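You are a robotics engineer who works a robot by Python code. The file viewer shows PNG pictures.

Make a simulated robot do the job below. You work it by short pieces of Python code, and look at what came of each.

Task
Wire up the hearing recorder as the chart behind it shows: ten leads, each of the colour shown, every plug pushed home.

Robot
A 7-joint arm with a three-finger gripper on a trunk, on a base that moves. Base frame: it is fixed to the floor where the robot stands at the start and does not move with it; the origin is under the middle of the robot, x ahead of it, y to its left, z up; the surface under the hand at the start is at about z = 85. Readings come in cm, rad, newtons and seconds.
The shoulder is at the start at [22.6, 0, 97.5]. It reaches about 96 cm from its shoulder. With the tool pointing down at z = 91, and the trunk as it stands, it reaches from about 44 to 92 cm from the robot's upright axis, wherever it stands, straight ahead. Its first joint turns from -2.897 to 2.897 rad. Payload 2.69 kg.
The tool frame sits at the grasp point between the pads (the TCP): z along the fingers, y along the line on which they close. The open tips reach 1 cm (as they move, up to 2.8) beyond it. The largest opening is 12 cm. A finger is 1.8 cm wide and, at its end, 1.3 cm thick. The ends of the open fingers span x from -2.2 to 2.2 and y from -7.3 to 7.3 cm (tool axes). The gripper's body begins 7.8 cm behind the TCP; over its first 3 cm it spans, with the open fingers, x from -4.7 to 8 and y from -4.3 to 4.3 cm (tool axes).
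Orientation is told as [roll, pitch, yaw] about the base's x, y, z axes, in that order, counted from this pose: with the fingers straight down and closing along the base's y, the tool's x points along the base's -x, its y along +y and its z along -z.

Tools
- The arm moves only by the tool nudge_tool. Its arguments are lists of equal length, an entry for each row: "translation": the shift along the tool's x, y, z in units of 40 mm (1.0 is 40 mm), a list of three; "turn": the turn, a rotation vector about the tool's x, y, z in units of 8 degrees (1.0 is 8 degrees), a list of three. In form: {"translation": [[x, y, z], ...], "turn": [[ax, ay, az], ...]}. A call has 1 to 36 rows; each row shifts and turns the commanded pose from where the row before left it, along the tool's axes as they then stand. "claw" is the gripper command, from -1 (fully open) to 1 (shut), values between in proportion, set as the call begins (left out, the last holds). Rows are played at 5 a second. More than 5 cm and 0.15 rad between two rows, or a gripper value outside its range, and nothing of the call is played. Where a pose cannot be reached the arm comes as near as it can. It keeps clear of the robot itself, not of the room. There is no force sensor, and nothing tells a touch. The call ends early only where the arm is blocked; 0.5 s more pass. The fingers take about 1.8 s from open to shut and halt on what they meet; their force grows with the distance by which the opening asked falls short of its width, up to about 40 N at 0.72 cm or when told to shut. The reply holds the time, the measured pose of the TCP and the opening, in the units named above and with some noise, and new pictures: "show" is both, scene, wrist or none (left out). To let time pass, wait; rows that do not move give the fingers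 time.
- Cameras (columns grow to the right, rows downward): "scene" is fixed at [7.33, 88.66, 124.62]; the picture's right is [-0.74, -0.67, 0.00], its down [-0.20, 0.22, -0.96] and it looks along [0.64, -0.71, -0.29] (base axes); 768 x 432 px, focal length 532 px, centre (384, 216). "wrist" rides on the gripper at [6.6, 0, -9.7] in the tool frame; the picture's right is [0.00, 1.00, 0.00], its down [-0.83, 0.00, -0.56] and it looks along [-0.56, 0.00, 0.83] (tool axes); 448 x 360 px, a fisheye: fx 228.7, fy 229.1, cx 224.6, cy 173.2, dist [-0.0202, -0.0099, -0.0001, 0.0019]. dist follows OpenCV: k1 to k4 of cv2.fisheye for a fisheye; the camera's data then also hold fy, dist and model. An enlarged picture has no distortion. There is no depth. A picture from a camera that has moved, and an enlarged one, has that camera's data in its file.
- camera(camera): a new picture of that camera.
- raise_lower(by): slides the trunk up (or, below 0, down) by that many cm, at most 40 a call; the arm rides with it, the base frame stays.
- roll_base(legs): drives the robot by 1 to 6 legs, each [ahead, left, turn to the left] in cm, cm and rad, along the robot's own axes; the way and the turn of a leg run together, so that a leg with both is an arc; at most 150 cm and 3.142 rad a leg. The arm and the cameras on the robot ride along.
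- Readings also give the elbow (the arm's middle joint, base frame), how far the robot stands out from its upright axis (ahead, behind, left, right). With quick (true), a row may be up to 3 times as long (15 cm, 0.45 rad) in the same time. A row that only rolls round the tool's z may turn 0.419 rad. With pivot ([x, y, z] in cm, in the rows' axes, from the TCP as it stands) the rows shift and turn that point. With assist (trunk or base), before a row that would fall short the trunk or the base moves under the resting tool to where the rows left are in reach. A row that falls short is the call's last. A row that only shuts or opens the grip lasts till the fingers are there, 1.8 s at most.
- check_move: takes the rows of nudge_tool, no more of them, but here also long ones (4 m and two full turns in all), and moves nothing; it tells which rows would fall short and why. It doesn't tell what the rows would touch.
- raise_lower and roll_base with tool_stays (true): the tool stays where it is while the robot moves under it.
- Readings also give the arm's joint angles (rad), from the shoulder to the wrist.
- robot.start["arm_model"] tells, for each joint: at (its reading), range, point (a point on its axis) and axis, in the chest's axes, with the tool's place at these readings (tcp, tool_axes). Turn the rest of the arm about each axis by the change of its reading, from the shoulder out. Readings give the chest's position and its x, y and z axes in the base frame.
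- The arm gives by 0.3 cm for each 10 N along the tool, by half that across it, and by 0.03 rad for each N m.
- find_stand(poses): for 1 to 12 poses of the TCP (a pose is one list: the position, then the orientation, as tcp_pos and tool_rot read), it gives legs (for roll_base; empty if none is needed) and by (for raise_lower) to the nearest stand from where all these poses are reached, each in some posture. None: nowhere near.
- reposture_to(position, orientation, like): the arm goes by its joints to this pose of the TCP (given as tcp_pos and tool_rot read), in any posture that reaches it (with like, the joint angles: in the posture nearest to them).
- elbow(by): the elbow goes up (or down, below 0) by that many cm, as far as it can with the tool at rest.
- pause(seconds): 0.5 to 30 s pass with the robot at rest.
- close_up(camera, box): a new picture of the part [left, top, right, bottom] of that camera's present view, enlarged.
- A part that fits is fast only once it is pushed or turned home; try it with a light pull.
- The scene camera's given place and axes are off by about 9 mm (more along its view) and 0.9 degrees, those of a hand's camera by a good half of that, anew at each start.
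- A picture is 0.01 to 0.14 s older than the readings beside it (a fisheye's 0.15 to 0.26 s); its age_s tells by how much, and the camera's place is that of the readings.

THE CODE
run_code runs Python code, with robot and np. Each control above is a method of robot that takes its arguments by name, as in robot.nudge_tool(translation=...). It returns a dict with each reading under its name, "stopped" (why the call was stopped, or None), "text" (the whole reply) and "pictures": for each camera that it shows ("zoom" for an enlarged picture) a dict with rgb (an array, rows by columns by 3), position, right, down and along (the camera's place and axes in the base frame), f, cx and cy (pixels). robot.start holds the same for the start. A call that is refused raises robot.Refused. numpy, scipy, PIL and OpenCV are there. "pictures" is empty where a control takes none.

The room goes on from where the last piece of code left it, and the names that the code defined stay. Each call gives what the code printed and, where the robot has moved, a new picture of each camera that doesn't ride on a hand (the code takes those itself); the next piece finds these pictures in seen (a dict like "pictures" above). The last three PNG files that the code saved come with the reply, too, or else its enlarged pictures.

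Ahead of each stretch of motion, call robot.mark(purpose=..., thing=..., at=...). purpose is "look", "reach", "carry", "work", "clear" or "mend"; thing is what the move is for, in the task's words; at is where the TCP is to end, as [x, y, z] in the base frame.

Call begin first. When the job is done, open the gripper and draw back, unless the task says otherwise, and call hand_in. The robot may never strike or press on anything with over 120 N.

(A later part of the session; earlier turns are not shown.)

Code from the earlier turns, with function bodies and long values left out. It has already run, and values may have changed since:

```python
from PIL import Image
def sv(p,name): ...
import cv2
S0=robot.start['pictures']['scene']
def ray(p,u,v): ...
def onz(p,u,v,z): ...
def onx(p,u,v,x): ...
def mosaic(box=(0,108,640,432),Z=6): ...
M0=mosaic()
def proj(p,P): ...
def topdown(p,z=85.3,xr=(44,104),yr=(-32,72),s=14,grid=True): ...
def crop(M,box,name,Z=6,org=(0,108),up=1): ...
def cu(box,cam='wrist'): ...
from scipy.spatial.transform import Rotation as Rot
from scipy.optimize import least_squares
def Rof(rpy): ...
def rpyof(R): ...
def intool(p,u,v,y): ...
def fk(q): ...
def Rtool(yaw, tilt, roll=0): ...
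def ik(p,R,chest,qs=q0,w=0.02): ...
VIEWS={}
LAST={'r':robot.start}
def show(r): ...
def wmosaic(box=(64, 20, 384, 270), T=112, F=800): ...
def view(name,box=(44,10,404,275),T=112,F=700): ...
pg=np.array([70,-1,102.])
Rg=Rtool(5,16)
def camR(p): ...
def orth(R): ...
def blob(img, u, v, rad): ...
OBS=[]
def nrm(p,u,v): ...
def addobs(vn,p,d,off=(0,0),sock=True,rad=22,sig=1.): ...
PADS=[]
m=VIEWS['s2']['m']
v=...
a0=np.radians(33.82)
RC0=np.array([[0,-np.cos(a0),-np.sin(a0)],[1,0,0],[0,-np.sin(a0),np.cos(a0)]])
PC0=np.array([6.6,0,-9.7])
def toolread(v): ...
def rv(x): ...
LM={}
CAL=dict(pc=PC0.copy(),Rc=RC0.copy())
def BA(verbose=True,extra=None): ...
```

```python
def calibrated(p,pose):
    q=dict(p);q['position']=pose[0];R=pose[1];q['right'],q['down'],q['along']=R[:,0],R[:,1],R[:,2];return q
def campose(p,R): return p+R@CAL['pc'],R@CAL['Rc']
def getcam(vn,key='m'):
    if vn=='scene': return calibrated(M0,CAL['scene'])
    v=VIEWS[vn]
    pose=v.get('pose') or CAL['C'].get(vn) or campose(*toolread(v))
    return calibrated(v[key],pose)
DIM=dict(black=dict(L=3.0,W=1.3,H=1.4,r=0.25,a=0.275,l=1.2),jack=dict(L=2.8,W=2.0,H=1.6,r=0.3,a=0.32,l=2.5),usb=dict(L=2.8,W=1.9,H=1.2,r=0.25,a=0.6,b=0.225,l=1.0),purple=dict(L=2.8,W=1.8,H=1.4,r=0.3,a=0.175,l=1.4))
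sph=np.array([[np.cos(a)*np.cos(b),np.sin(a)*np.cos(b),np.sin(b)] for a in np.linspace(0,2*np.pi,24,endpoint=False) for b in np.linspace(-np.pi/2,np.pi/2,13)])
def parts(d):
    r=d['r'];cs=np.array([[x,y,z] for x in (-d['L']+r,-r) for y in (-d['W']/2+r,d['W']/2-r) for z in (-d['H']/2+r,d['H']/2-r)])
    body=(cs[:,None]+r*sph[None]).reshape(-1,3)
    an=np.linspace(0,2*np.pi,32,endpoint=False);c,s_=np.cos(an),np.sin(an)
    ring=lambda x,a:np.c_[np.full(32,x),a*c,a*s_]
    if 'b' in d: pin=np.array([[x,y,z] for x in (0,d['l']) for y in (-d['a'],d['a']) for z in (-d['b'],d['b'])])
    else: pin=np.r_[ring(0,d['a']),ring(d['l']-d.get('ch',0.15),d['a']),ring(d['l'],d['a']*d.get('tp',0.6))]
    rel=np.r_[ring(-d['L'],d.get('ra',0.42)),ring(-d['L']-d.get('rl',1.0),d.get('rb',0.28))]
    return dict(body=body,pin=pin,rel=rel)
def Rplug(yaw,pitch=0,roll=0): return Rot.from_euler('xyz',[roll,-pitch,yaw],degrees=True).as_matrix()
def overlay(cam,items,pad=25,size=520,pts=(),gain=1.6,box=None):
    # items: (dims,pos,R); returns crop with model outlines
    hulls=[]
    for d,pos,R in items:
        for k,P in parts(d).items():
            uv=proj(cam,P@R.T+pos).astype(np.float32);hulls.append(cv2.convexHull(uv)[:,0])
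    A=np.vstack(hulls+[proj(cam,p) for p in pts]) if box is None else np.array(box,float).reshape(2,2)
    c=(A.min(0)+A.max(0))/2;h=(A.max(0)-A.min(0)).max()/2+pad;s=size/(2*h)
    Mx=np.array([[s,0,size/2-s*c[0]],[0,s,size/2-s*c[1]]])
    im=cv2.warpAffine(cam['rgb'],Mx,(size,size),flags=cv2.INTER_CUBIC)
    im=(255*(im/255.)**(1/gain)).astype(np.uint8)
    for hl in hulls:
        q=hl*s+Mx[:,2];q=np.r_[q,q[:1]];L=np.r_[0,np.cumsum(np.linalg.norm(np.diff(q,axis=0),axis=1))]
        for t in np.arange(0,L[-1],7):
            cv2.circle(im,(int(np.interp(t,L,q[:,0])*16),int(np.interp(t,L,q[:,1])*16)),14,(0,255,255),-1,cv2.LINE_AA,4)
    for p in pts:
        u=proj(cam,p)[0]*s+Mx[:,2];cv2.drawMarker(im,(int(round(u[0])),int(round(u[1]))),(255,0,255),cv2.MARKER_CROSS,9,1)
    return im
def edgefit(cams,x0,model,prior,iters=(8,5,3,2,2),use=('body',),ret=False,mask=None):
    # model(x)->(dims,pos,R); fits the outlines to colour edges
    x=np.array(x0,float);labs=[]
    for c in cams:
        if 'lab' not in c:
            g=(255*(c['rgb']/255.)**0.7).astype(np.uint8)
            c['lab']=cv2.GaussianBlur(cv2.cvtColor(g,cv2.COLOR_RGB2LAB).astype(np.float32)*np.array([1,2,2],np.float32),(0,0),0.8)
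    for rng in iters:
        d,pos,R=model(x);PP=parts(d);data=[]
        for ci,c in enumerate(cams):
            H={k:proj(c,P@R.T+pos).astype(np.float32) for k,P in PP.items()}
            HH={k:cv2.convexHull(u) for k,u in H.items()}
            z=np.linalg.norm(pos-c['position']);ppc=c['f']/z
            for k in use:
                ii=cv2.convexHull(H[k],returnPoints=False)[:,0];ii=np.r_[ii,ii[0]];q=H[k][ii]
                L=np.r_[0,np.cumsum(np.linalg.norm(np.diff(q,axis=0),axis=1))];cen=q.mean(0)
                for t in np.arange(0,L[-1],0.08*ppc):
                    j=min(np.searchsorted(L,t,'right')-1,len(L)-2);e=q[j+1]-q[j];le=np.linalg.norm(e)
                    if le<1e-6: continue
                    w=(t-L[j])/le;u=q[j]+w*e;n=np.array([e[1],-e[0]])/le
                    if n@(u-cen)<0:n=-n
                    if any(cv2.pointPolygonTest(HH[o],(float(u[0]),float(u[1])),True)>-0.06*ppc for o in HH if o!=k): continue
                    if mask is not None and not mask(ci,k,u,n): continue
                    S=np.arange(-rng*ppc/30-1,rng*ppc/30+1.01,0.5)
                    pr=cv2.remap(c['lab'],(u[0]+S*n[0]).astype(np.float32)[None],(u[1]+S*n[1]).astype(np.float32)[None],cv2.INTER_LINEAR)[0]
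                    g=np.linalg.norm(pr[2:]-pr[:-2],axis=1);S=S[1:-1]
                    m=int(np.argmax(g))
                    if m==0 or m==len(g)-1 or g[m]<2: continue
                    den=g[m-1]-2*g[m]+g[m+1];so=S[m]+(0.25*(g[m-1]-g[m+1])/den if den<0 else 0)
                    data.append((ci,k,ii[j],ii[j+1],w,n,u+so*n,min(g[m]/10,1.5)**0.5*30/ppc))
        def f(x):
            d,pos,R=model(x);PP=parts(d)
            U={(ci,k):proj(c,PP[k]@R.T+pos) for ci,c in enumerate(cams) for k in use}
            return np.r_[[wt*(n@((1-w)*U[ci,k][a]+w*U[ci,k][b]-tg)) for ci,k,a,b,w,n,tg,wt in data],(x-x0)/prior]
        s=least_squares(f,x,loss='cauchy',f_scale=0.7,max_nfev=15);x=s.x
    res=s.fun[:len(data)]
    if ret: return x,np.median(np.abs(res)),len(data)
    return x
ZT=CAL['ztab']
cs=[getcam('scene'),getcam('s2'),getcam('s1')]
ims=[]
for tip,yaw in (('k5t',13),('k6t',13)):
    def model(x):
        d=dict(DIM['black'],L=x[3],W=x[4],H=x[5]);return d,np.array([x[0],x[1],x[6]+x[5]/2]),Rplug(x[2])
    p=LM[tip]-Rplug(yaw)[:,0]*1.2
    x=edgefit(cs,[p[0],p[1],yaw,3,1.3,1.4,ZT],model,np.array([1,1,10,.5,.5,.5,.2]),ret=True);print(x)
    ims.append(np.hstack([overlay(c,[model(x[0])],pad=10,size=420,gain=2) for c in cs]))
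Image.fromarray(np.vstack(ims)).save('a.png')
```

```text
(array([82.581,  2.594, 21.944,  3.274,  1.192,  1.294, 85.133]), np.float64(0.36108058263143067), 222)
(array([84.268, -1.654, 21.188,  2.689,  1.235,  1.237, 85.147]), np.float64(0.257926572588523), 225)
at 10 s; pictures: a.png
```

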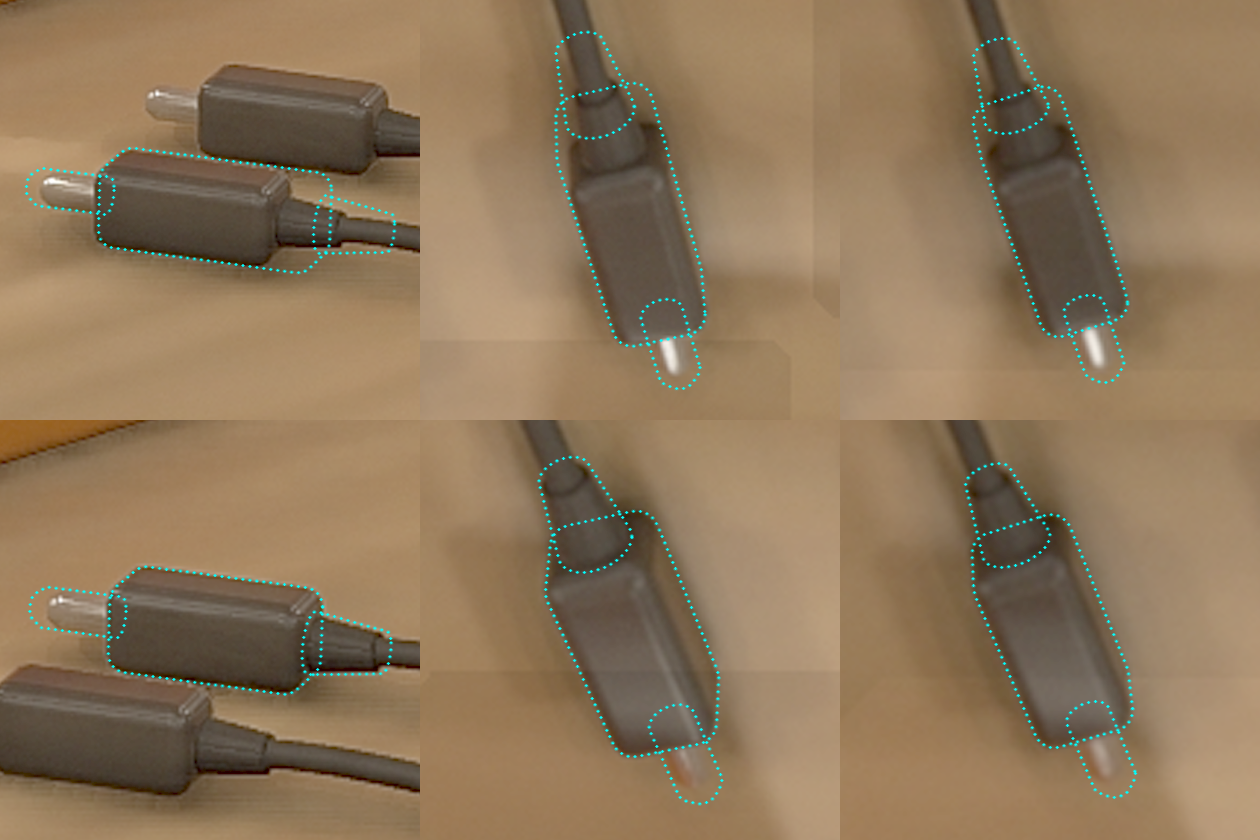

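```python
SC=calibrated(S0,CAL['scene'])
pt,Rt=toolread(VIEWS['start'])
for n,(U,V),y in [('tl',(630,488),4.3),('tr',(778,492),4.3),('bl',(616,640),4.3),('br',(757,655),4.3),('plate_t',(606,513),3.0),('plate_b',(601,608),3.0),('camR',(991,560),-1.3),('camB',(935,612),1.3)]:
    o,d=ray(SC,555+(U/2-384)/3.086,100+(V/2-216)/3.086);o=Rt.T@(o-pt);d=Rt.T@d;print(n,o+d*(y-o[1])/d[1])
c=getcam('s2');pt,Rt=toolread(VIEWS['s2'])
def tl(c,u,v,ax,val):
    o,d=ray(c,u,v);o=CAL['pc'];d=CAL['Rc']@np.r_[nrm(c,u,v),1];return o+d*(val-o[ax])/d[ax]
print('body edge',tl(c,800,913,2,-7.8),'lip',tl(c,800,872,2,-7.3),tl(c,480,868,2,-7.3))
print('knuckle R cap',tl(c,1540,500,1,7.2),'knuckle L cap',tl(c,120,603,1,-7.2),'base cap',tl(c,1390,895,1,2.9),tl(c,1390,895,2,-7.8))
c=getcam('scene')
for n,(u,v),x in [('disco top L',(515,142),91.05),('disco top R',(580,122),91.0),('spk top L',(622,65),90.95),('spk top R',(690,56),90.9)]:
    uu=330+(u-384)/2.7;vv=200+(v-216)/2.7;print(n,onx(SC,uu,vv,x))
for n,(u,v) in dict(camTL=(1264,535),camTR=(1422,503),lensC=(1372,463),lensT=(1378,412),micbox=(975,797)).items(): print(n,onx(c,u+180,v,91.5))
def ony(p,u,v,y):
    o,d=ray(p,u,v); return o+d*(y-o[1])/d[1]
print('lens front',ony(c,1372+180,463,33.05),'cam top',ony(c,1280+180,375,33.05))
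for n,(u,v),y in [('head',(1001,155),43.05),('headlow',(968,270),43.05),('stem',(969,728),43.05),('bend',(938,370),43.05)]: print(n,ony(c,u+180,v,y))
z=cu([440,20,580,140],'scene');sv(z,'a.png')
```

```text
tl [ -2.562   4.3   -13.508]
tr [  2.812   4.3   -13.788]
bl [-2.528  4.3   -8.26 ]
br [ 2.708  4.3   -8.311]
plate_t [ -4.039   3.    -12.455]
plate_b [-3.879  3.    -9.135]
camR [  8.093  -1.3   -11.609]
camB [  7.439   1.3   -10.001]
body edge [ 1.826 -0.157 -7.8  ] lip [ 1.48  -0.157 -7.3  ] [ 1.478 -2.308 -7.3  ]
knuckle R cap [ 2.275  7.2   -3.605] knuckle L cap [ 1.113 -7.2   -4.077] base cap [ 2.51   2.9   -8.072] [ 2.086  3.243 -7.8  ]
disco top L [91.05  -1.151 97.518]
disco top R [91.    -9.815 98.125]
spk top L [ 90.95  -15.6   102.737]
spk top R [ 90.9   -26.252 102.517]
camTL [91.5   35.999 98.207]
camTR [91.5   30.112 98.204]
lensC [91.5   31.935 99.822]
lensT [ 91.5    31.616 101.42 ]
micbox [91.5   46.155 92.168]
lens front [ 89.879  33.05  100.285] cam top [ 94.654  33.05  102.326]
head [ 92.679  43.05  110.413]
headlow [ 95.118  43.05  106.799]
stem [97.494 43.05  92.167]
bend [ 97.434  43.05  103.471]
at 10 s; pictures: a.png
```

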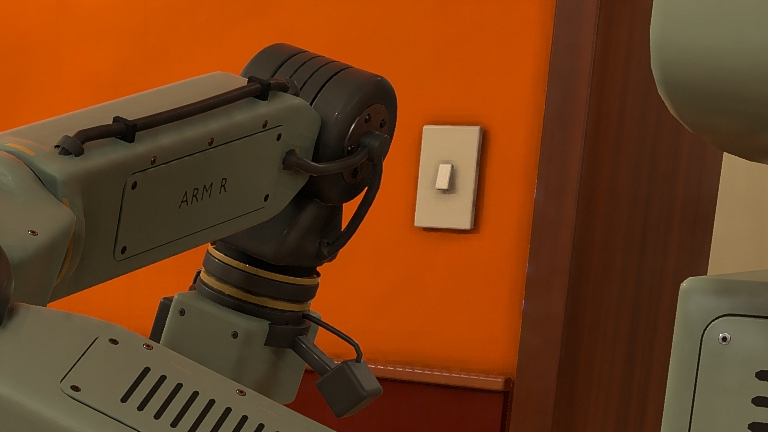

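```python
c=getcam('scene');ZT=85.25
def fitdims(kind,guess,free,use=('body','pin','rel'),cams=None):
    cams=cams or [c];out=[];ims=[]
    for (u,v),yaw in guess:
        d0=DIM[kind];p=onz(c,u,v,ZT+d0['H']/2)
        p=p+Rplug(yaw)[:,0]*d0['L']/2
        def model(x):
            d=dict(d0,**dict(zip(free,x[3:])));return d,np.array([x[0],x[1],ZT+d['H']/2]),Rplug(x[2])
        x0=[p[0],p[1],yaw]+[d0.get(k,dict(ra=.42,rb=.28,rl=.9).get(k)) for k in free]
        x,e,n=edgefit(cams,x0,model,np.r_[1,1,10,[0.15]*len(free)],use=use,ret=True,iters=(8,6,4,3,2,2));print(kind,x,round(e,2),n)
        ims.append(overlay(c,[model(x)],pad=10,size=380,gain=1.6))
    return ims
o=(780,882)
DIM['black'].update(L=2.6,W=1.2,H=1.2,r=0.2,a=0.26,l=1.0,ra=0.4,rb=0.27,rl=0.9)
for k in ('jack','usb','purple'): DIM[k].update(ra=0.42,rb=0.28,rl=0.9)
A=fitdims('black',[((172+o[0],438+o[1]),80),((231+o[0],518+o[1]),82),((341+o[0],658+o[1]),92),((470+o[0],742+o[1]),92)],['L','W','H','a','l','rl'])
B=fitdims('jack',[((348+o[0],290+o[1]),10),((491+o[0],229+o[1]),10),((614+o[0],198+o[1]),0),((757+o[0],156+o[1]),0)],['L','W','H','a','l','rl'])
C_=fitdims('usb',[((870+o[0],145+o[1]),0),((986+o[0],108+o[1]),0)],['L','W','H','a','b','l'])+fitdims('purple',[((487+2280,376+492),-107),((567+2280,421+492),-110)],['L','W','H','a','l','rl'],cams=[c,getcam('s1')])
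Image.fromarray(np.vstack([np.hstack(A),np.hstack(B),np.hstack(C_)])).save('a.png')
```

```text
black [77.641 61.05  78.273  2.692  1.215  1.208  0.055  0.866  0.935] 0.2 154
black [73.111 61.871 78.322  2.686  1.191  1.214  0.267  0.936  0.932] 0.16 153
black [65.632 63.009 95.311  2.682  1.227  1.186  0.268  0.938  0.922] 0.11 140
black [61.128 62.701 90.77   2.677  1.214  1.197 -0.001  0.999  0.921] 0.2 143
jack [82.857 53.355 11.057  2.732  1.706  1.473  0.186  2.765  0.968] 0.25 134
jack [83.464 48.774 12.484  2.713  1.42   1.48   0.188  2.745  0.742] 0.41 136
jack [82.883 45.066  1.568  2.73   1.432  1.468  0.228  2.643  0.905] 0.29 124
jack [82.546 40.53  -0.437  2.739  1.467  1.463  0.31   2.905  0.906] 0.18 130
usb [81.366 37.362 -2.923  2.722  1.646  0.961  0.694  0.14   0.608] 0.2 84
usb [81.115 33.335  1.459  2.694  1.664  0.96   0.625  0.164  0.806] 0.18 94
purple [  63.758    1.754 -108.367    2.552    1.52     1.008    0.231    1.06     0.722] 0.47 143
purple [  59.443    3.35  -110.702    2.55     1.592    0.979   -0.       1.094    1.064] 0.37 210
at 10 s; pictures: a.png
```

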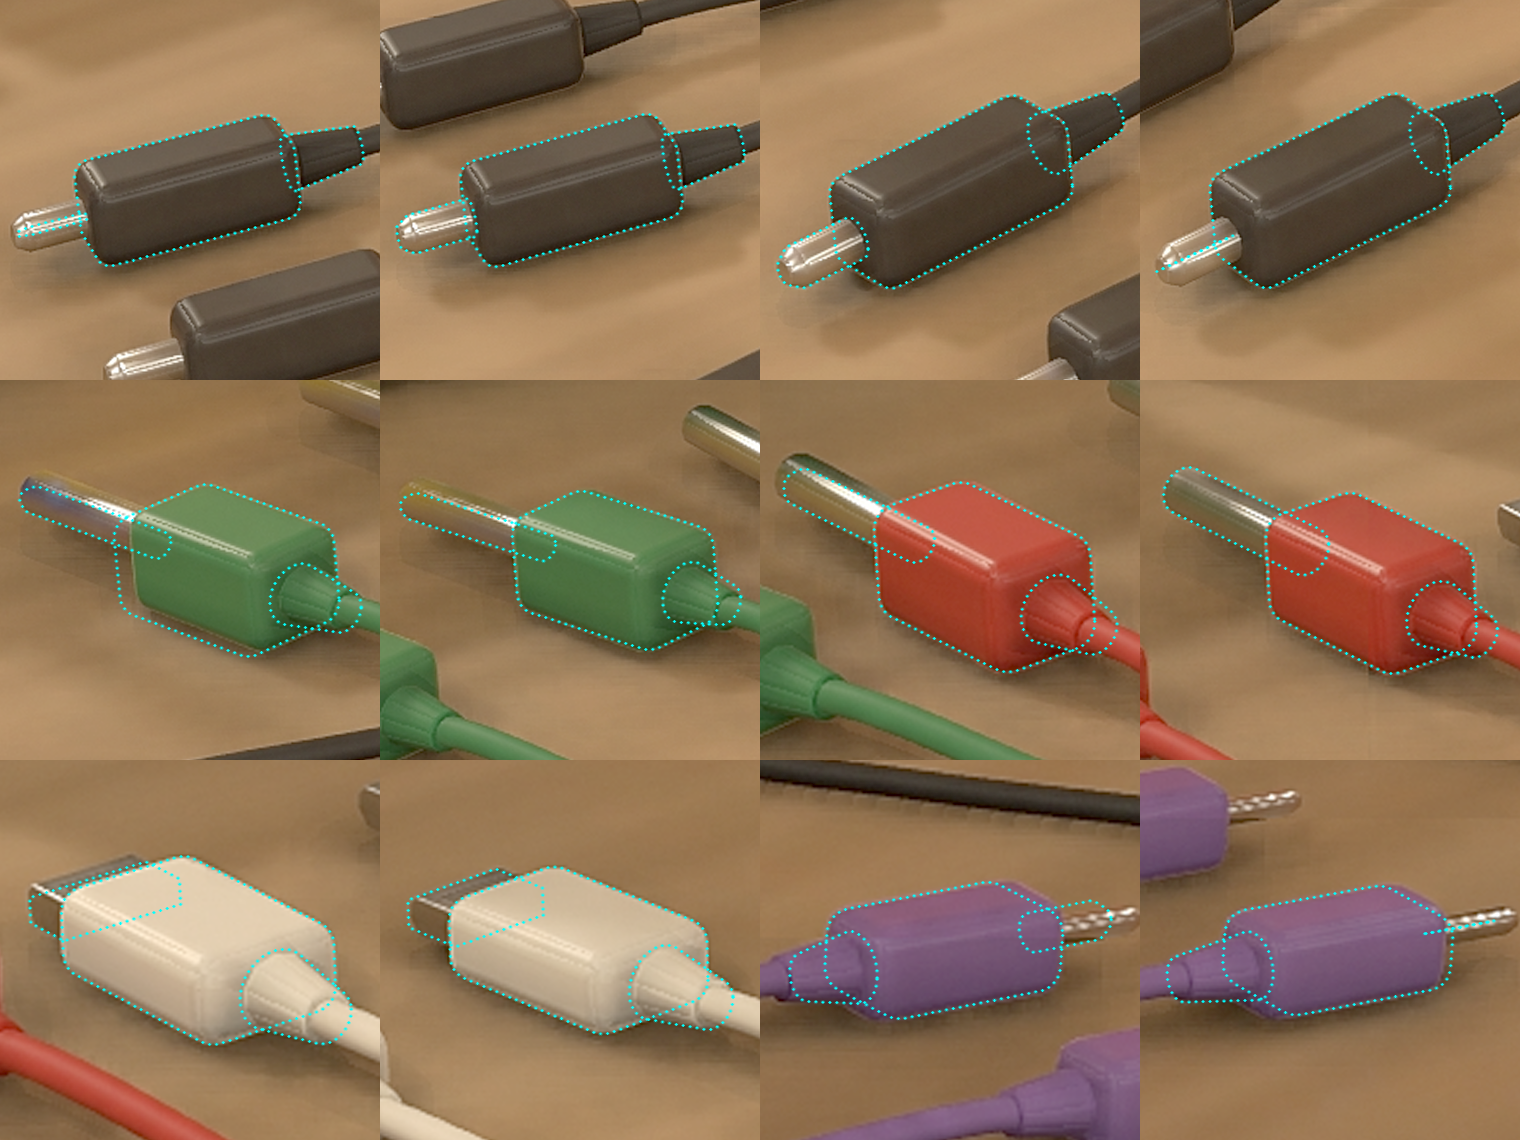

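```python
from scipy.interpolate import CubicSpline, PchipInterpolator
from scipy.spatial.transform import Slerp
DIM['black'].update(L=2.69,W=1.2,H=1.2,r=0.2,a=0.27,l=0.95,ra=0.4,rb=0.27,rl=0.92)
DIM['jack'].update(L=2.71,W=1.45,H=1.45,r=0.2,a=0.315,l=2.9,ra=0.42,rb=0.27,rl=0.92)
DIM['usb'].update(L=2.7,W=1.63,H=0.96,r=0.2,a=0.6,b=0.225,l=1.0,ra=0.38,rb=0.26,rl=0.92)
DIM['purple'].update(L=2.7,W=1.45,H=1.1,r=0.2,a=0.175,l=1.4,ra=0.4,rb=0.27,rl=0.92)
CMD=dict(p=pg.copy(),R=Rg.copy())
def mkrows(wps,v=3.6,w=0.12,settle=1,ease=True,start=None):
    p0,R0_=start or (CMD['p'],CMD['R'])
    P=np.array([p0]+[np.array(a,float) for a,_ in wps]);Rs=Rot.from_matrix(np.array([R0_]+[b for _,b in wps]))
    seg=np.maximum(np.maximum(np.linalg.norm(np.diff(P,axis=0),axis=1)/v,(Rs[:-1].inv()*Rs[1:]).magnitude()/w),1e-4)
    T=np.r_[0,np.cumsum(seg)];sp=PchipInterpolator(T,P) if len(P)>2 else (lambda t:P[0]+np.outer(np.atleast_1d(t)/T[-1],P[1]-P[0]));sl=Slerp(T,Rs)
    tt=np.linspace(0,T[-1],600);tt[-1]=T[-1];pp=sp(tt);rr=sl(tt)
    ds=np.maximum(np.linalg.norm(np.diff(pp,axis=0),axis=1)/v,(rr[:-1].inv()*rr[1:]).magnitude()/w)+1e-9;S=np.r_[0,np.cumsum(ds)]
    n=int(np.ceil(S[-1]+(1.6 if ease and S[-1]>0.7 else 0)));n=max(n,1)
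    wt=np.ones(n)
    if ease and n>=3:
        wt[0]=0.45;wt[-1]=0.3
        if n>=4: wt[-2]=0.7
    ts=np.clip(np.interp(np.cumsum(wt)/wt.sum()*S[-1],S,tt),0,T[-1])
    poses=[(p_,R_) for p_,R_ in zip(sp(ts),sl(ts).as_matrix())]
    poses+= [poses[-1]]*settle
    tr=[];tu=[];p,R=p0,R0_
    for p_,R_ in poses:
        tr.append((R.T@(p_-p)/4).tolist());tu.append((Rot.from_matrix(R.T@R_).as_rotvec()/np.radians(8)).tolist());p,R=p_,R_
    return tr,tu,poses
def go(wps,width=None,claw=None,check=True,quiet=False,**k):
    tr,tu,poses=mkrows(wps,**k)
    if width is not None: claw=1-width/6
    for i in range(0,len(tr),36):
        if check and i==0:
            c_=robot.check_move(translation=tr[:36],turn=tu[:36])['text']
            if 'every row is in reach' not in c_: print('CHECK:',c_); return None
        kw={} if claw is None else dict(claw=float(claw))
        r=robot.nudge_tool(translation=tr[i:i+36],turn=tu[i:i+36],**kw)
        CMD['p'],CMD['R']=poses[min(i+36,len(tr))-1]
        LAST['r']=r
        if r['stopped']: print('STOPPED',r['text']);break
    e=np.array(r['tcp_pos'])-CMD['p'];er=Rot.from_matrix(Rof(r['tool_rot'])@CMD['R'].T).as_rotvec()
    if not quiet: print('t',r['time_s'],'tcp',r['tcp_pos'],'err',e.round(2),(er*1000).round(0),'w',r['width'],'q',np.round(r['joint angles'],2),'el',np.round(r['elbow']),'ch',r['chest position'][2])
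    return r
def tipz(w): return 1.0+np.sqrt(6.06**2-(w/2+1.2-2.9)**2)-np.sqrt(6.06**2-4.3**2)
def grasp_pose(pos,yaw,t,sf,clear=0.05,w=2.4,zt=None):
    R=Rtool(yaw,t);ax=Rplug(yaw)[:,0];tz=tipz(w)
    A=R@np.array([-2.2,0,tz]);B=R@np.array([2.2,0,tz])
    p=np.array(pos,float)-ax*(sf+A@ax);p[2]=(ZT if zt is None else zt)+clear-B[2]
    return p,R
def fit_table(cams,kind,x0,freez=False,use=('body','rel'),iters=(8,5,3,2,2)):
    d=DIM[kind]
    model=lambda x:(d,np.array([x[0],x[1],x[3]+d['H']/2]),Rplug(x[2]))
    x,e,n=edgefit(cams,list(x0[:3])+[ZT],model,np.array([1,1,10,0.3 if freez else 0.001]),use=use,ret=True,iters=iters)
    print('plug',x,'res',round(e,2),n);return x,model(x)
k5,_=fit_table(cs,'black',[82.6,2.6,21],True);k6,_=fit_table(cs,'black',[84.27,-1.65,21],True)
p,R=grasp_pose([k5[0],k5[1],0],k5[2],6,0.4);print(p,tipz(2.4),tipz(1.2))
robot.mark(purpose='reach',thing='black lead, plug for GRABADOR 12 V',at=p.round(1).tolist())
go([(p+[-1.0,-0.4,4.0],R)],width=2.4)
v=view('a1',box=(110,90,340,270),T=80,F=1000); sv(v['m'],'a.png')
```

```text
plug [82.624  2.594 21.302 85.152] res 0.37 284
plug [84.272 -1.655 21.433 85.161] res 0.34 281
[79.944  1.549 88.284] 2.7692557456079196 2.6892468548419757
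t 11.7 tcp [78.97, 1.19, 92.21] err [ 0.03  0.04 -0.07] [-0. -2. -4.] w 2.35 q [-0.55  1.75  1.37  1.8  -1.68 -1.73 -1.64] el [ 64.  33. 109.] ch 102.62
at 12 s; pictures: scene, a.png
```

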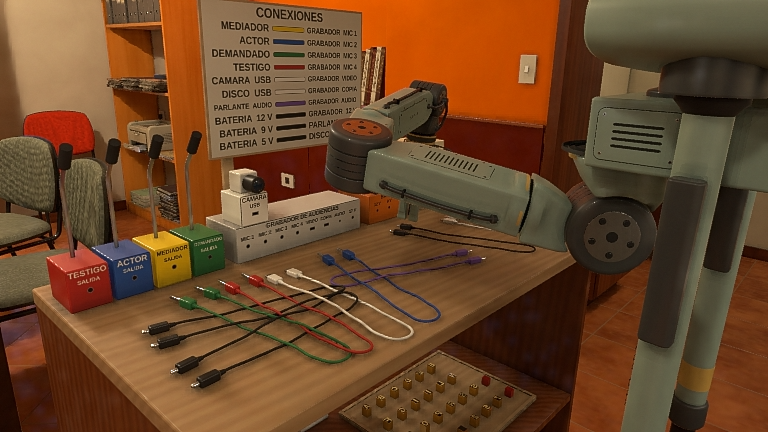

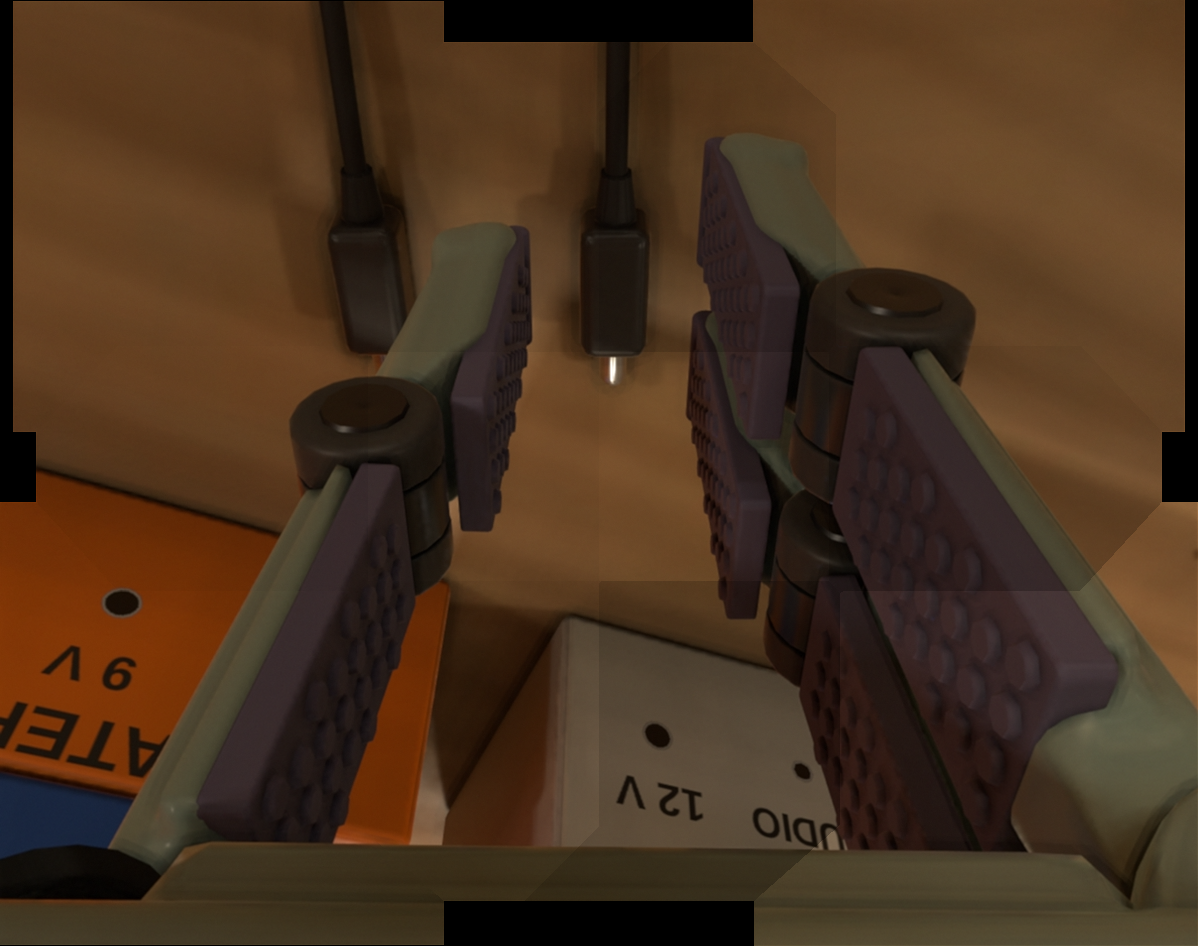

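```python
m=VIEWS['a1']['m']
addobs('a1',m,dict(B9=(122,603),R12=(657,735),AUDIO=(802,771)),rad=34,sig=0.5)
addobs('a1',m,dict(cRR=(570,617),cBL=(448,581)),sock=False,sig=3)
for (u,v_),y,x in [((528,229),-1,0.85),((532,343),-1,-0.85),((706,141),1,2.15),((698,262),1,0.45),((694,314),1,-0.45),((687,415),1,-2.15)]:
    print(tl(m,u,v_,2,2.77))
    PADS.append((nrm(m,u,v_),np.array([x,y*1.175,1.77]),0))
BA(verbose=True)
cs=[getcam(n) for n in ('scene','s2','s1','a1')]
ZT=CAL['ztab']
k5,it=fit_table(cs[1:],'black',k5,True);k5b,_=fit_table(cs[3:],'black',k5,True)
Image.fromarray(np.hstack([overlay(c_,[it],size=380,gain=2) for c_ in cs])).save('a.png')
```

```text
a1 B9 [ -0.494  -0.483 685.122]
a1 R12 [  0.076   0.141 449.717]
a1 AUDIO [ -0.075  -0.093 191.787]
[ 0.886 -1.213  2.77 ]
[-0.933 -1.206  2.77 ]
[2.16  1.201 2.77 ]
[0.417 1.209 2.77 ]
[-0.413  1.204  2.77 ]
[-2.188  1.207  2.77 ]
cost 22.433398332392258 299
wrist d [-0.294 -0.199 -0.843] [ 0.074 -0.071 -0.719] sd [0.052 0.042 0.139] [0.2   0.149 0.16 ]
scene d [-1.081  0.876  0.106] [ 0.398  0.515 -1.049]
tip 0.9844156478470049 table 85.17614766185353 0.19433397519151369
a1 [ 0.008 -0.014  0.021] [ 0.162 -0.197 -0.243]
s1 [0.032 0.046 0.001] [-0.565 -0.071  1.764]
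s2 [-0.045 -0.035 -0.019] [ 0.362  0.451 -0.763]
ACT [91.79  56.774 88.185] [0.258 0.311 0.177]
AUDIO [91.28  11.264 88.185] [0.139 0.104 0.176]
B12 [91.163 -0.998 88.17 ] [0.141 0.076 0.177]
B5 [91.064 -9.382 88.17 ] [0.148 0.082 0.177]
B9 [91.113 -5.191 88.17 ] [0.143 0.076 0.177]
CAM [91.488 33.195 94.365] [0.173 0.197 0.164]
COPIA [91.322 15.25  88.184] [0.143 0.119 0.176]
D5 [91.079 -7.382 94.349] [0.147 0.078 0.164]
DEM [91.635 43.235 88.185] [0.217 0.248 0.177]
DU [91.135 -2.998 94.349] [0.143 0.075 0.164]
MED [91.714 50.004 88.185] [0.237 0.279 0.177]
MIC1 [91.532 35.177 88.185] [0.179 0.207 0.176]
MIC2 [91.49  31.192 88.185] [0.17  0.188 0.176]
MIC3 [91.448 27.206 88.185] [0.162 0.17  0.176]
MIC4 [91.406 23.22  88.185] [0.154 0.152 0.176]
P9 [ 90.929 -23.359  88.154] [0.183 0.138 0.183]
PA [ 90.979 -18.968  88.154] [0.173 0.118 0.183]
R12 [91.238  7.279 88.185] [0.136 0.091 0.176]
TES [91.86  63.546 88.185] [0.28  0.344 0.177]
VIDEO [91.364 19.235 88.185] [0.148 0.135 0.176]
cBL [91.242  1.707 85.178] [0.172 0.095 0.198]
cBR [ 91.165 -12.017  85.169] [0.2   0.121 0.204]
cPL [ 91.062 -15.671  85.184] [0.217 0.16  0.204]
cPR [ 90.939 -26.408  85.181] [0.244 0.206 0.206]
cRL [91.626 37.451 85.176] [0.382 0.308 0.21 ]
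cRLt [91.626 37.45  92.112] [0.39  0.313 0.228]
cRR [91.33   4.9   85.173] [0.17  0.103 0.198]
cRRt [91.508  4.791 92.017] [0.202 0.138 0.196]
k5t [83.616  2.93  85.6  ] [0.152 0.089 0.21 ]
k6t [85.169 -1.331 85.579] [0.165 0.089 0.214]
p1t [63.234  0.242 85.534] [0.089 0.096 0.242]
p2t [58.966  1.892 85.58 ] [0.093 0.106 0.249]
w3t [ 81.432 -13.512  85.119] [0.177 0.126 0.238]
w4t [ 82.12  -16.067  85.268] [0.187 0.143 0.242]
y1t [ 86.096 -22.274  85.655] [0.237 0.201 0.255]
y2t [ 84.962 -26.887  85.631] [0.291 0.304 0.285]
[('s1', 'cRRt', array([ 2.5, -0.5])), ('s2', 'cRRt', array([-2.2,  0.1]))]
pads [-0.026  0.634  0.083 -0.642  0.42   0.326 -0.079 -0.338  0.145  0.24  -0.266  0.246  0.624  0.533  0.426 -0.911 -0.331  0.195 -0.385 -0.383 -0.375  0.503 -0.331 -0.334]
plug [82.618  2.618 21.413 85.049] res 0.49 293
plug [82.407  2.531 21.431 85.56 ] res 0.25 95
at 12 s; pictures: a.png
```

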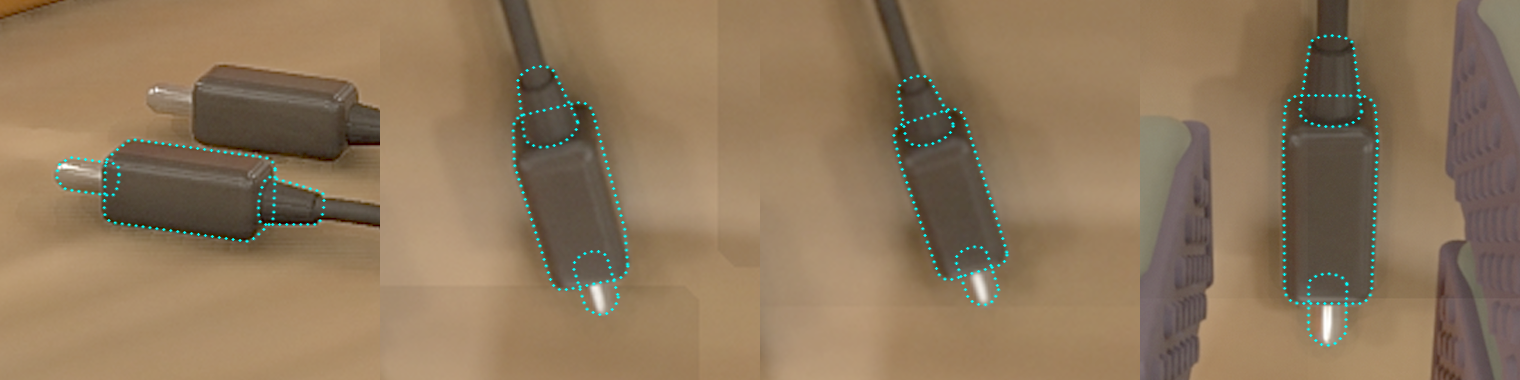

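```python
ZT=85.05
p,R=grasp_pose([k5[0],k5[1],0],k5[2],6,0.4,clear=0.05)
go([(p+[-0.15,-0.05,1.6],R),(p,R)],v=2.0)
def grip(claw=1.0):
    r=robot.nudge_tool(translation=[[0,0,0]],turn=[[0,0,0]],claw=claw);LAST['r']=r
    print('grip t',r['time_s'],'tcp',r['tcp_pos'],'err',(np.array(r['tcp_pos'])-CMD['p']).round(2),'w',r['width'],r['stopped']);return r
grip()
v=view('g1',box=(160,120,290,250),T=70,F=1200); sv(v['m'],'a.png')
```

```text
t 12.7 tcp [79.93, 1.56, 88.08] err [-0.01 -0.01 -0.  ] [ 1.  0. -1.] w 2.35 q [-0.56  1.7   1.44  1.81 -1.62 -1.68 -1.64] el [ 64.  34. 107.] ch 102.61
grip t 13.7 tcp [79.92, 1.56, 88.09] err [-0.02 -0.01  0.01] w 1.34 None
at 14 s; pictures: scene, a.png
```

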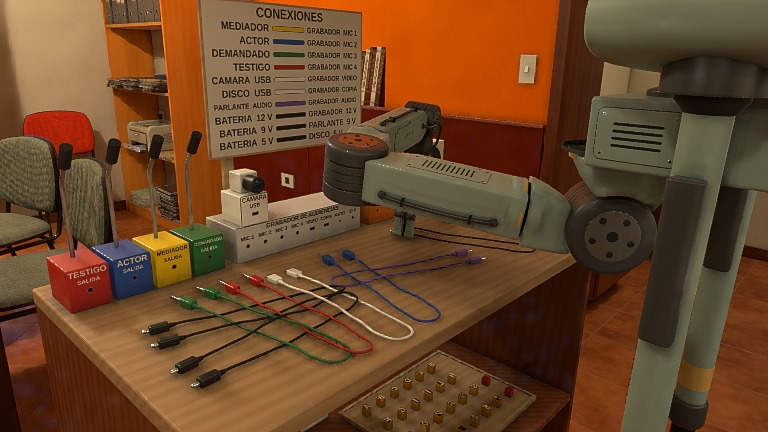

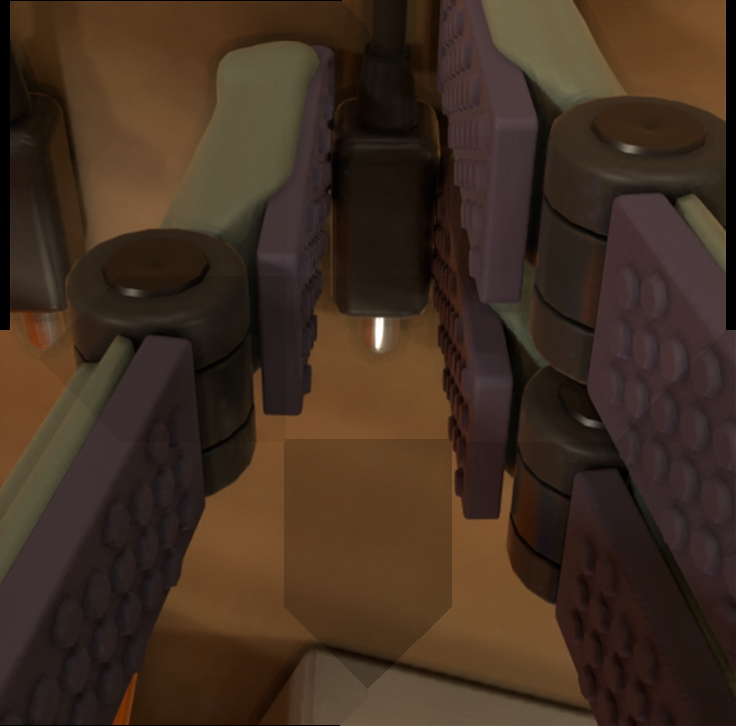

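```python
FYAW=-0.6
HOLD={}
def sethold(kind,x):
    d=DIM[kind];pos=np.array([x[0],x[1],ZT+d['H']/2]);p,R=CMD['p'],CMD['R']
    pp=R.T@(pos-p);pp[1]=0
    Rp=R.T@Rplug(x[2]);a=np.arctan2(Rp[2,0],-Rp[0,0])
    HOLD.update(kind=kind,pos=pp,R=Rot.from_euler('y',-a*0).as_matrix()@R.T@Rplug(np.degrees(np.arctan2(-R[0,1],R[1,1]))))
    print('hold',pp,'tilt',np.degrees(a))
def insert_pose(sock,gap,roll=0,pitch=0):
    # gap: distance of the plug's front face from the box face
    Rp=Rplug(FYAW,pitch,roll);pos=np.array(sock)-Rplug(FYAW)[:,0]*gap
    R=Rp@HOLD['R'].T;return pos-R@HOLD['pos'],R
sethold('black',k5)
p,R=insert_pose(LM['R12'],0.95+0.7);print(p,rpyof(R))
robot.mark(purpose='carry',thing='black plug to GRABADOR 12 V',at=insert_pose(LM['R12'],0)[0].round(1).tolist())
c0=CMD['p']
go([(c0+[0.5,0.4,2.2],CMD['R']),(p+[-2.0,-0.6,0.2],R),(p,R)],v=2.5)
v=view('i1',box=(160,130,290,265),T=75,F=1200); sv(v['m'],'a.png')
```

```text
hold [-2.607  0.     2.721] tilt 6.0
[86.71   7.326 90.619] [-0.    -0.105 -0.01 ]
t 15.6 tcp [86.64, 7.38, 90.7] err [-0.07  0.05  0.08] [-0. -2.  3.] w 1.34 q [-0.62  1.7   1.4   1.61 -1.62 -1.68 -1.  ] el [ 63.  36. 108.] ch 102.32
at 16 s; pictures: scene, a.png
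```

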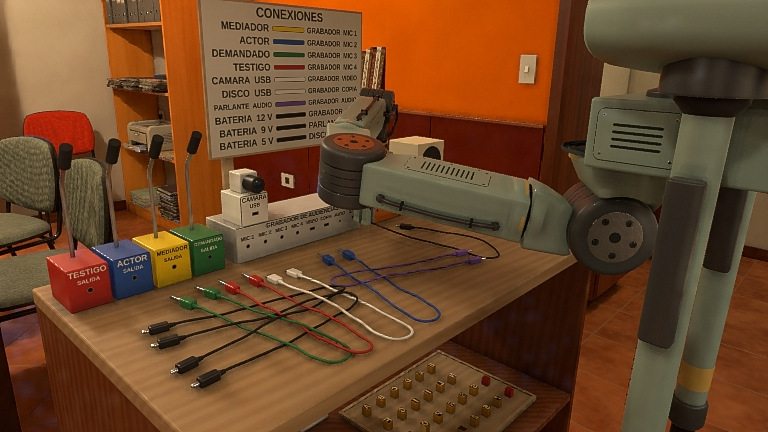

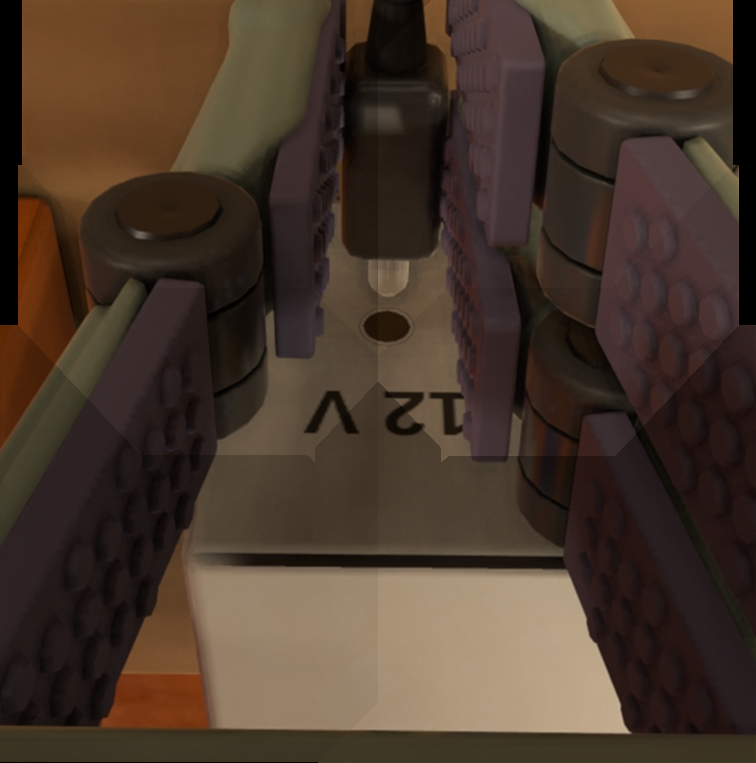

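```python
def toolcam(v,key='m'): return calibrated(v[key],(CAL['pc'],CAL['Rc']))
def fit_hold(v,prior=(0.08,0.1,0.04,0.5,1.5,1.0),use=('body','rel'),iters=(4,3,2,2)):
    c=toolcam(v);d=DIM[HOLD['kind']]
    model=lambda x:(d,HOLD['pos']+HOLD['R']@x[:3],HOLD['R']@Rplug(x[5],x[4],x[3]))
    x,e,n=edgefit([c],np.zeros(6),model,np.array(prior),use=use,ret=True,iters=iters)
    print('in hand: d',x[:3],'roll,pitch,yaw',x[3:],'res',round(e,2),n)
    return model(x)
def sock_in_tool(v,name,uv=None,rad=None):
    # socket on the ray of its picture, at the mapped box face
    p,R=toolread(v);p=(p*2+CMD['p'])/3
    c=calibrated(v['m'],campose(p,R));u0=proj(c,LM[name])[0]
    z=np.linalg.norm(LM[name]-c['position'])
    b=blob(c['rgb'],*(u0 if uv is None else uv),rad or c['f']/z*(1.0 if name in('VIDEO','COPIA','DU','CAM') else 0.62))
    o,d=ray(c,b[0],b[1]);nrm_=Rplug(FYAW)[:,0];P=o+d*((LM[name]-o)@nrm_)/(d@nrm_)
    print('socket seen - mapped',P-LM[name],'area cm2',round(b[2]/(c['f']/z)**2,3))
    return R.T@(P-p),R,b
def align(v,name,it=None,uv=None,save='a.png'):
    it=it or fit_hold(v);d,pos,Rp=it
    S,R,b=sock_in_tool(v,name,uv)
    tip=pos+Rp[:,0]*d['l'];F=Rplug(FYAW)
    e=F.T@R@(S-tip);ang=F.T@R@Rp[:,0]
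    print('tip->socket (along, left, up)',e,'axis yaw,pitch deg',np.degrees(ang[1:]))
    c=toolcam(v)
    im0=overlay(c,[it],pts=[S],size=500,gain=1.8,pad=45)
    Image.fromarray(im0).save(save)
    return e,it
e,it=align(v,'R12')
def sc(box,name='b.png',up=1):
    z=cu(box,'scene');im=z['rgb']
    if up!=1: im=cv2.resize(im,None,fx=up,fy=up,interpolation=cv2.INTER_CUBIC)
    Image.fromarray(im).save(name);return z
z=sc([340,195,540,285])
```

```text
in hand: d [-0.253 -0.043  0.082] roll,pitch,yaw [-0.065 -8.371 -0.616] res 0.41 93
socket seen - mapped [-0.    -0.018 -0.041] area cm2 0.228
tip->socket (along, left, up) [ 0.993 -0.002 -0.024] axis yaw,pitch deg [-0.412 -8.212]
at 16 s; pictures: a.png, b.png
```

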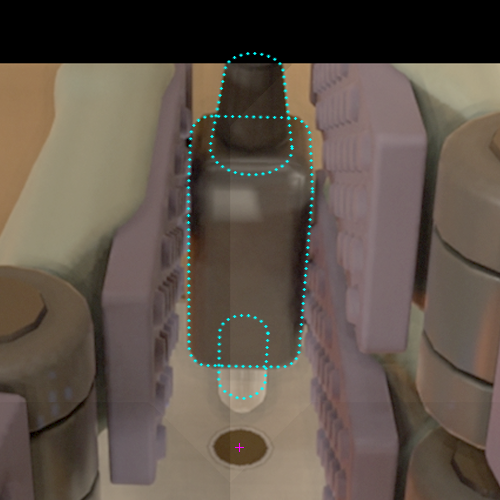

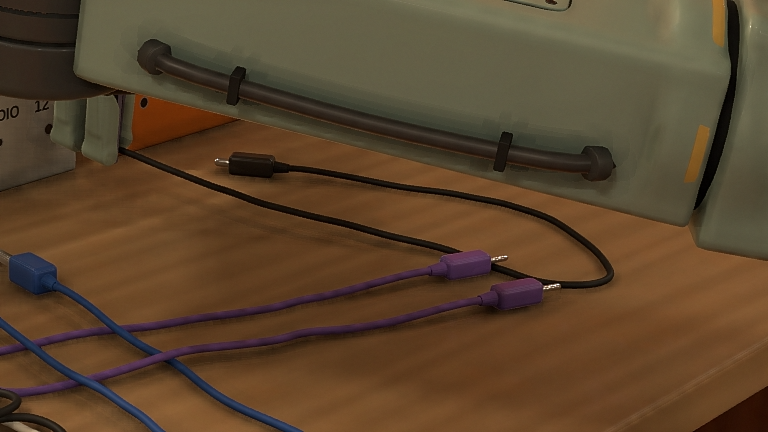

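```python
it0=(DIM['black'],HOLD['pos'],HOLD['R'])
def mask_hold(ci,k,u,n): return True
ims=[overlay(toolcam(VIEWS[n]),[it0],size=560,gain=2.0,pad=25) for n in ('g1','i1')]
Image.fromarray(np.hstack(ims)).save('a.png')
e,_=align(v,'R12',it=it0,save='b.png')
```

```text
socket seen - mapped [-0.    -0.018 -0.041] area cm2 0.228
tip->socket (along, left, up) [ 0.731 -0.056 -0.081] axis yaw,pitch deg [0.199 0.131]
at 16 s; pictures: a.png, b.png
```

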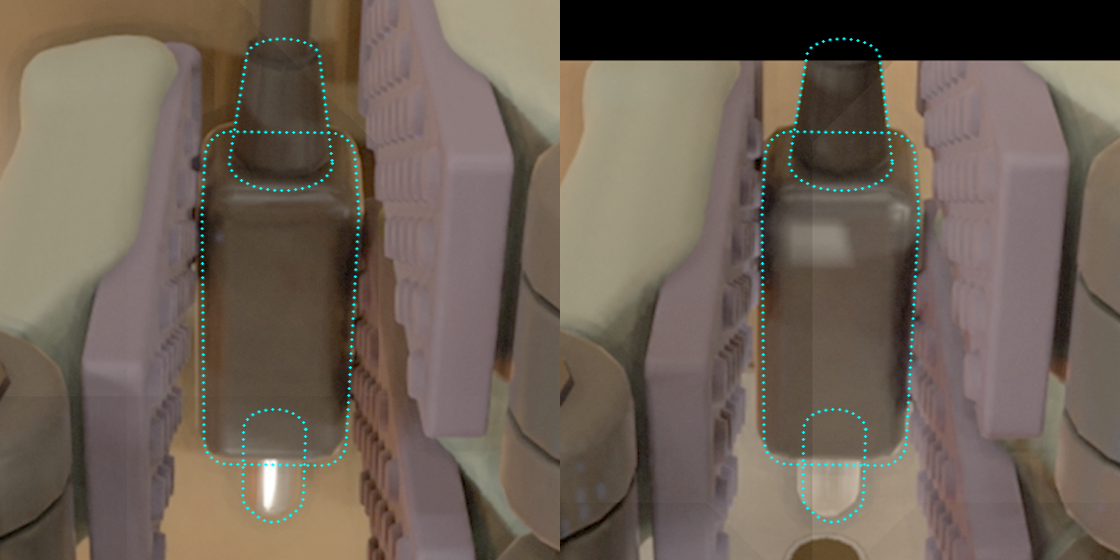

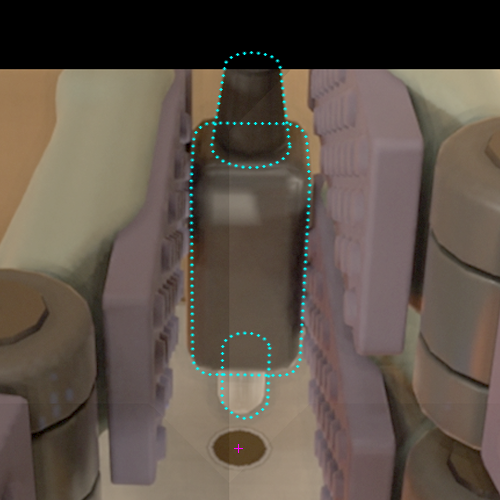

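```python
it=fit_hold(v,prior=(0.1,0.1,0.004,0.05,0.05,0.2))
e,it=align(v,'R12',it=it)
def push(e,it,over=0.25,v=0.8,dz=0.0):
    F=Rplug(FYAW);d=it[0];c0=CMD['p'];R=CMD['R']
    a=c0+F@np.array([max(e[0]-0.25,0.05),e[1],e[2]+dz]);b=c0+F@np.array([e[0]+d['l']+over,e[1],e[2]+dz])
    HOLD['pos'],HOLD['R']=it[1],it[2]
    return go([(a,R),(b,R)],v=v,settle=2)
robot.mark(purpose='work',thing='push black plug home in GRABADOR 12 V',at=insert_pose(LM['R12'],0)[0].round(1).tolist())
push(e,it,dz=0.03)
v=view('h1',box=(160,105,290,265),T=85,F=1200)
it2=fit_hold(v,prior=(0.2,0.1,0.004,0.05,0.05,0.2))
p,R=toolread(v);print('front gap',Rplug(FYAW).T@(LM['R12']-(p+R@it2[1])))
sv(v['m'],'a.png')
```

```text
in hand: d [-0.058 -0.038  0.   ] roll,pitch,yaw [ 0.    -0.003 -0.673] res 0.63 91
socket seen - mapped [-0.    -0.018 -0.041] area cm2 0.228
tip->socket (along, left, up) [ 0.788 -0.007 -0.081] axis yaw,pitch deg [-0.474  0.128]
t 17.1 tcp [88.27, 7.43, 90.54] err [-0.43  0.13 -0.03] [3. 9. 4.] w 1.34 q [-0.58  1.7   1.4   1.53 -1.61 -1.69 -0.96] el [ 63.  35. 107.] ch 102.31
in hand: d [-0.004 -0.014  0.   ] roll,pitch,yaw [-0.001 -0.001 -0.28 ] res 0.52 99
front gap [ 0.186 -0.014  0.06 ]
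at 17 s; pictures: scene, a.png
```

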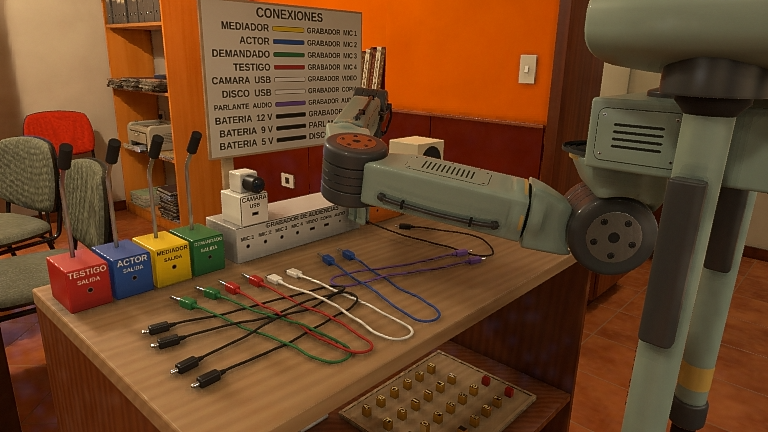

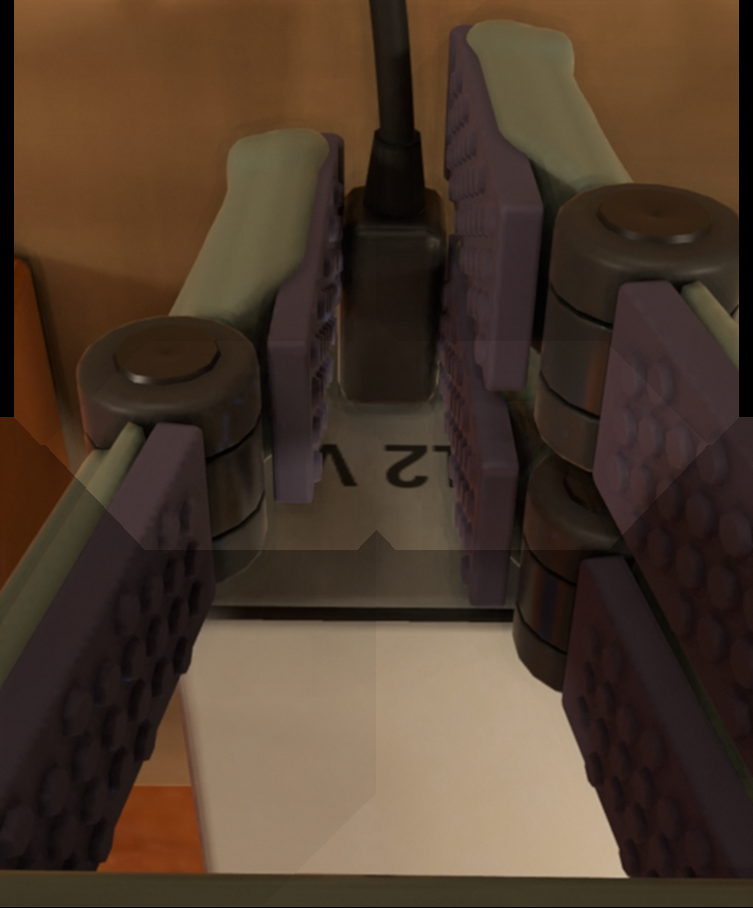

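```python
def scz(P,half=(32,18),name='a.png',items=(),pts=(),size=700,gain=1.5,pad=60):
    u=proj(calibrated(S0,CAL['scene']),P)[0]
    z=cu([u[0]-64,u[1]-36,u[0]+64,u[1]+36],'scene');z=calibrated(z,CAL['scene'])
    uc=proj(z,P)[0]
    im=overlay(z,list(items),pts=pts,size=size,gain=gain,pad=0,box=[uc[0]-pad,uc[1]-pad,uc[0]+pad,uc[1]+pad])
    if name: Image.fromarray(im).save(name)
    return im
home=lambda n,kind,roll=0:(DIM[kind],LM[n],Rplug(FYAW,0,roll))
a=scz(LM['R12']+[-1,0,0.5],name=None,size=600,pad=90);b=scz(LM['R12']+[-1,0,0.5],name=None,items=[home('R12','black')],size=600,pad=90)
Image.fromarray(np.hstack([a,b])).save('a.png')
def faceview(c,name,s=60,w=3,up=4.5,dn=3.5):
    F=Rplug(FYAW);ys=np.arange(w,-w,-1/s);zs=np.arange(up,-dn,-1/s);Y,Z=np.meshgrid(ys,zs)
    uv=proj(c,LM[name]+np.outer(Y.ravel(),F[:,1])+np.outer(Z.ravel(),F[:,2])).astype(np.float32)
    im=cv2.remap(c['rgb'],uv[:,0].reshape(Y.shape),uv[:,1].reshape(Y.shape),cv2.INTER_CUBIC)
    im=(255*(im/255.)**(1/1.5)).astype(np.uint8)
    for z in np.arange(-3,4.1,1): cv2.line(im,(0,int((up-z)*s)),(20,int((up-z)*s)),(0,255,255),1);cv2.drawMarker(im,(int(w*s),int((up-z)*s)),(255,0,255),cv2.MARKER_CROSS,7,1)
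    return im
Image.fromarray(np.hstack([faceview(getcam(n),'R12') for n in ('s2','a1','i1','h1')])).save('b.png')
```

```text
at 17 s; pictures: a.png, b.png
```

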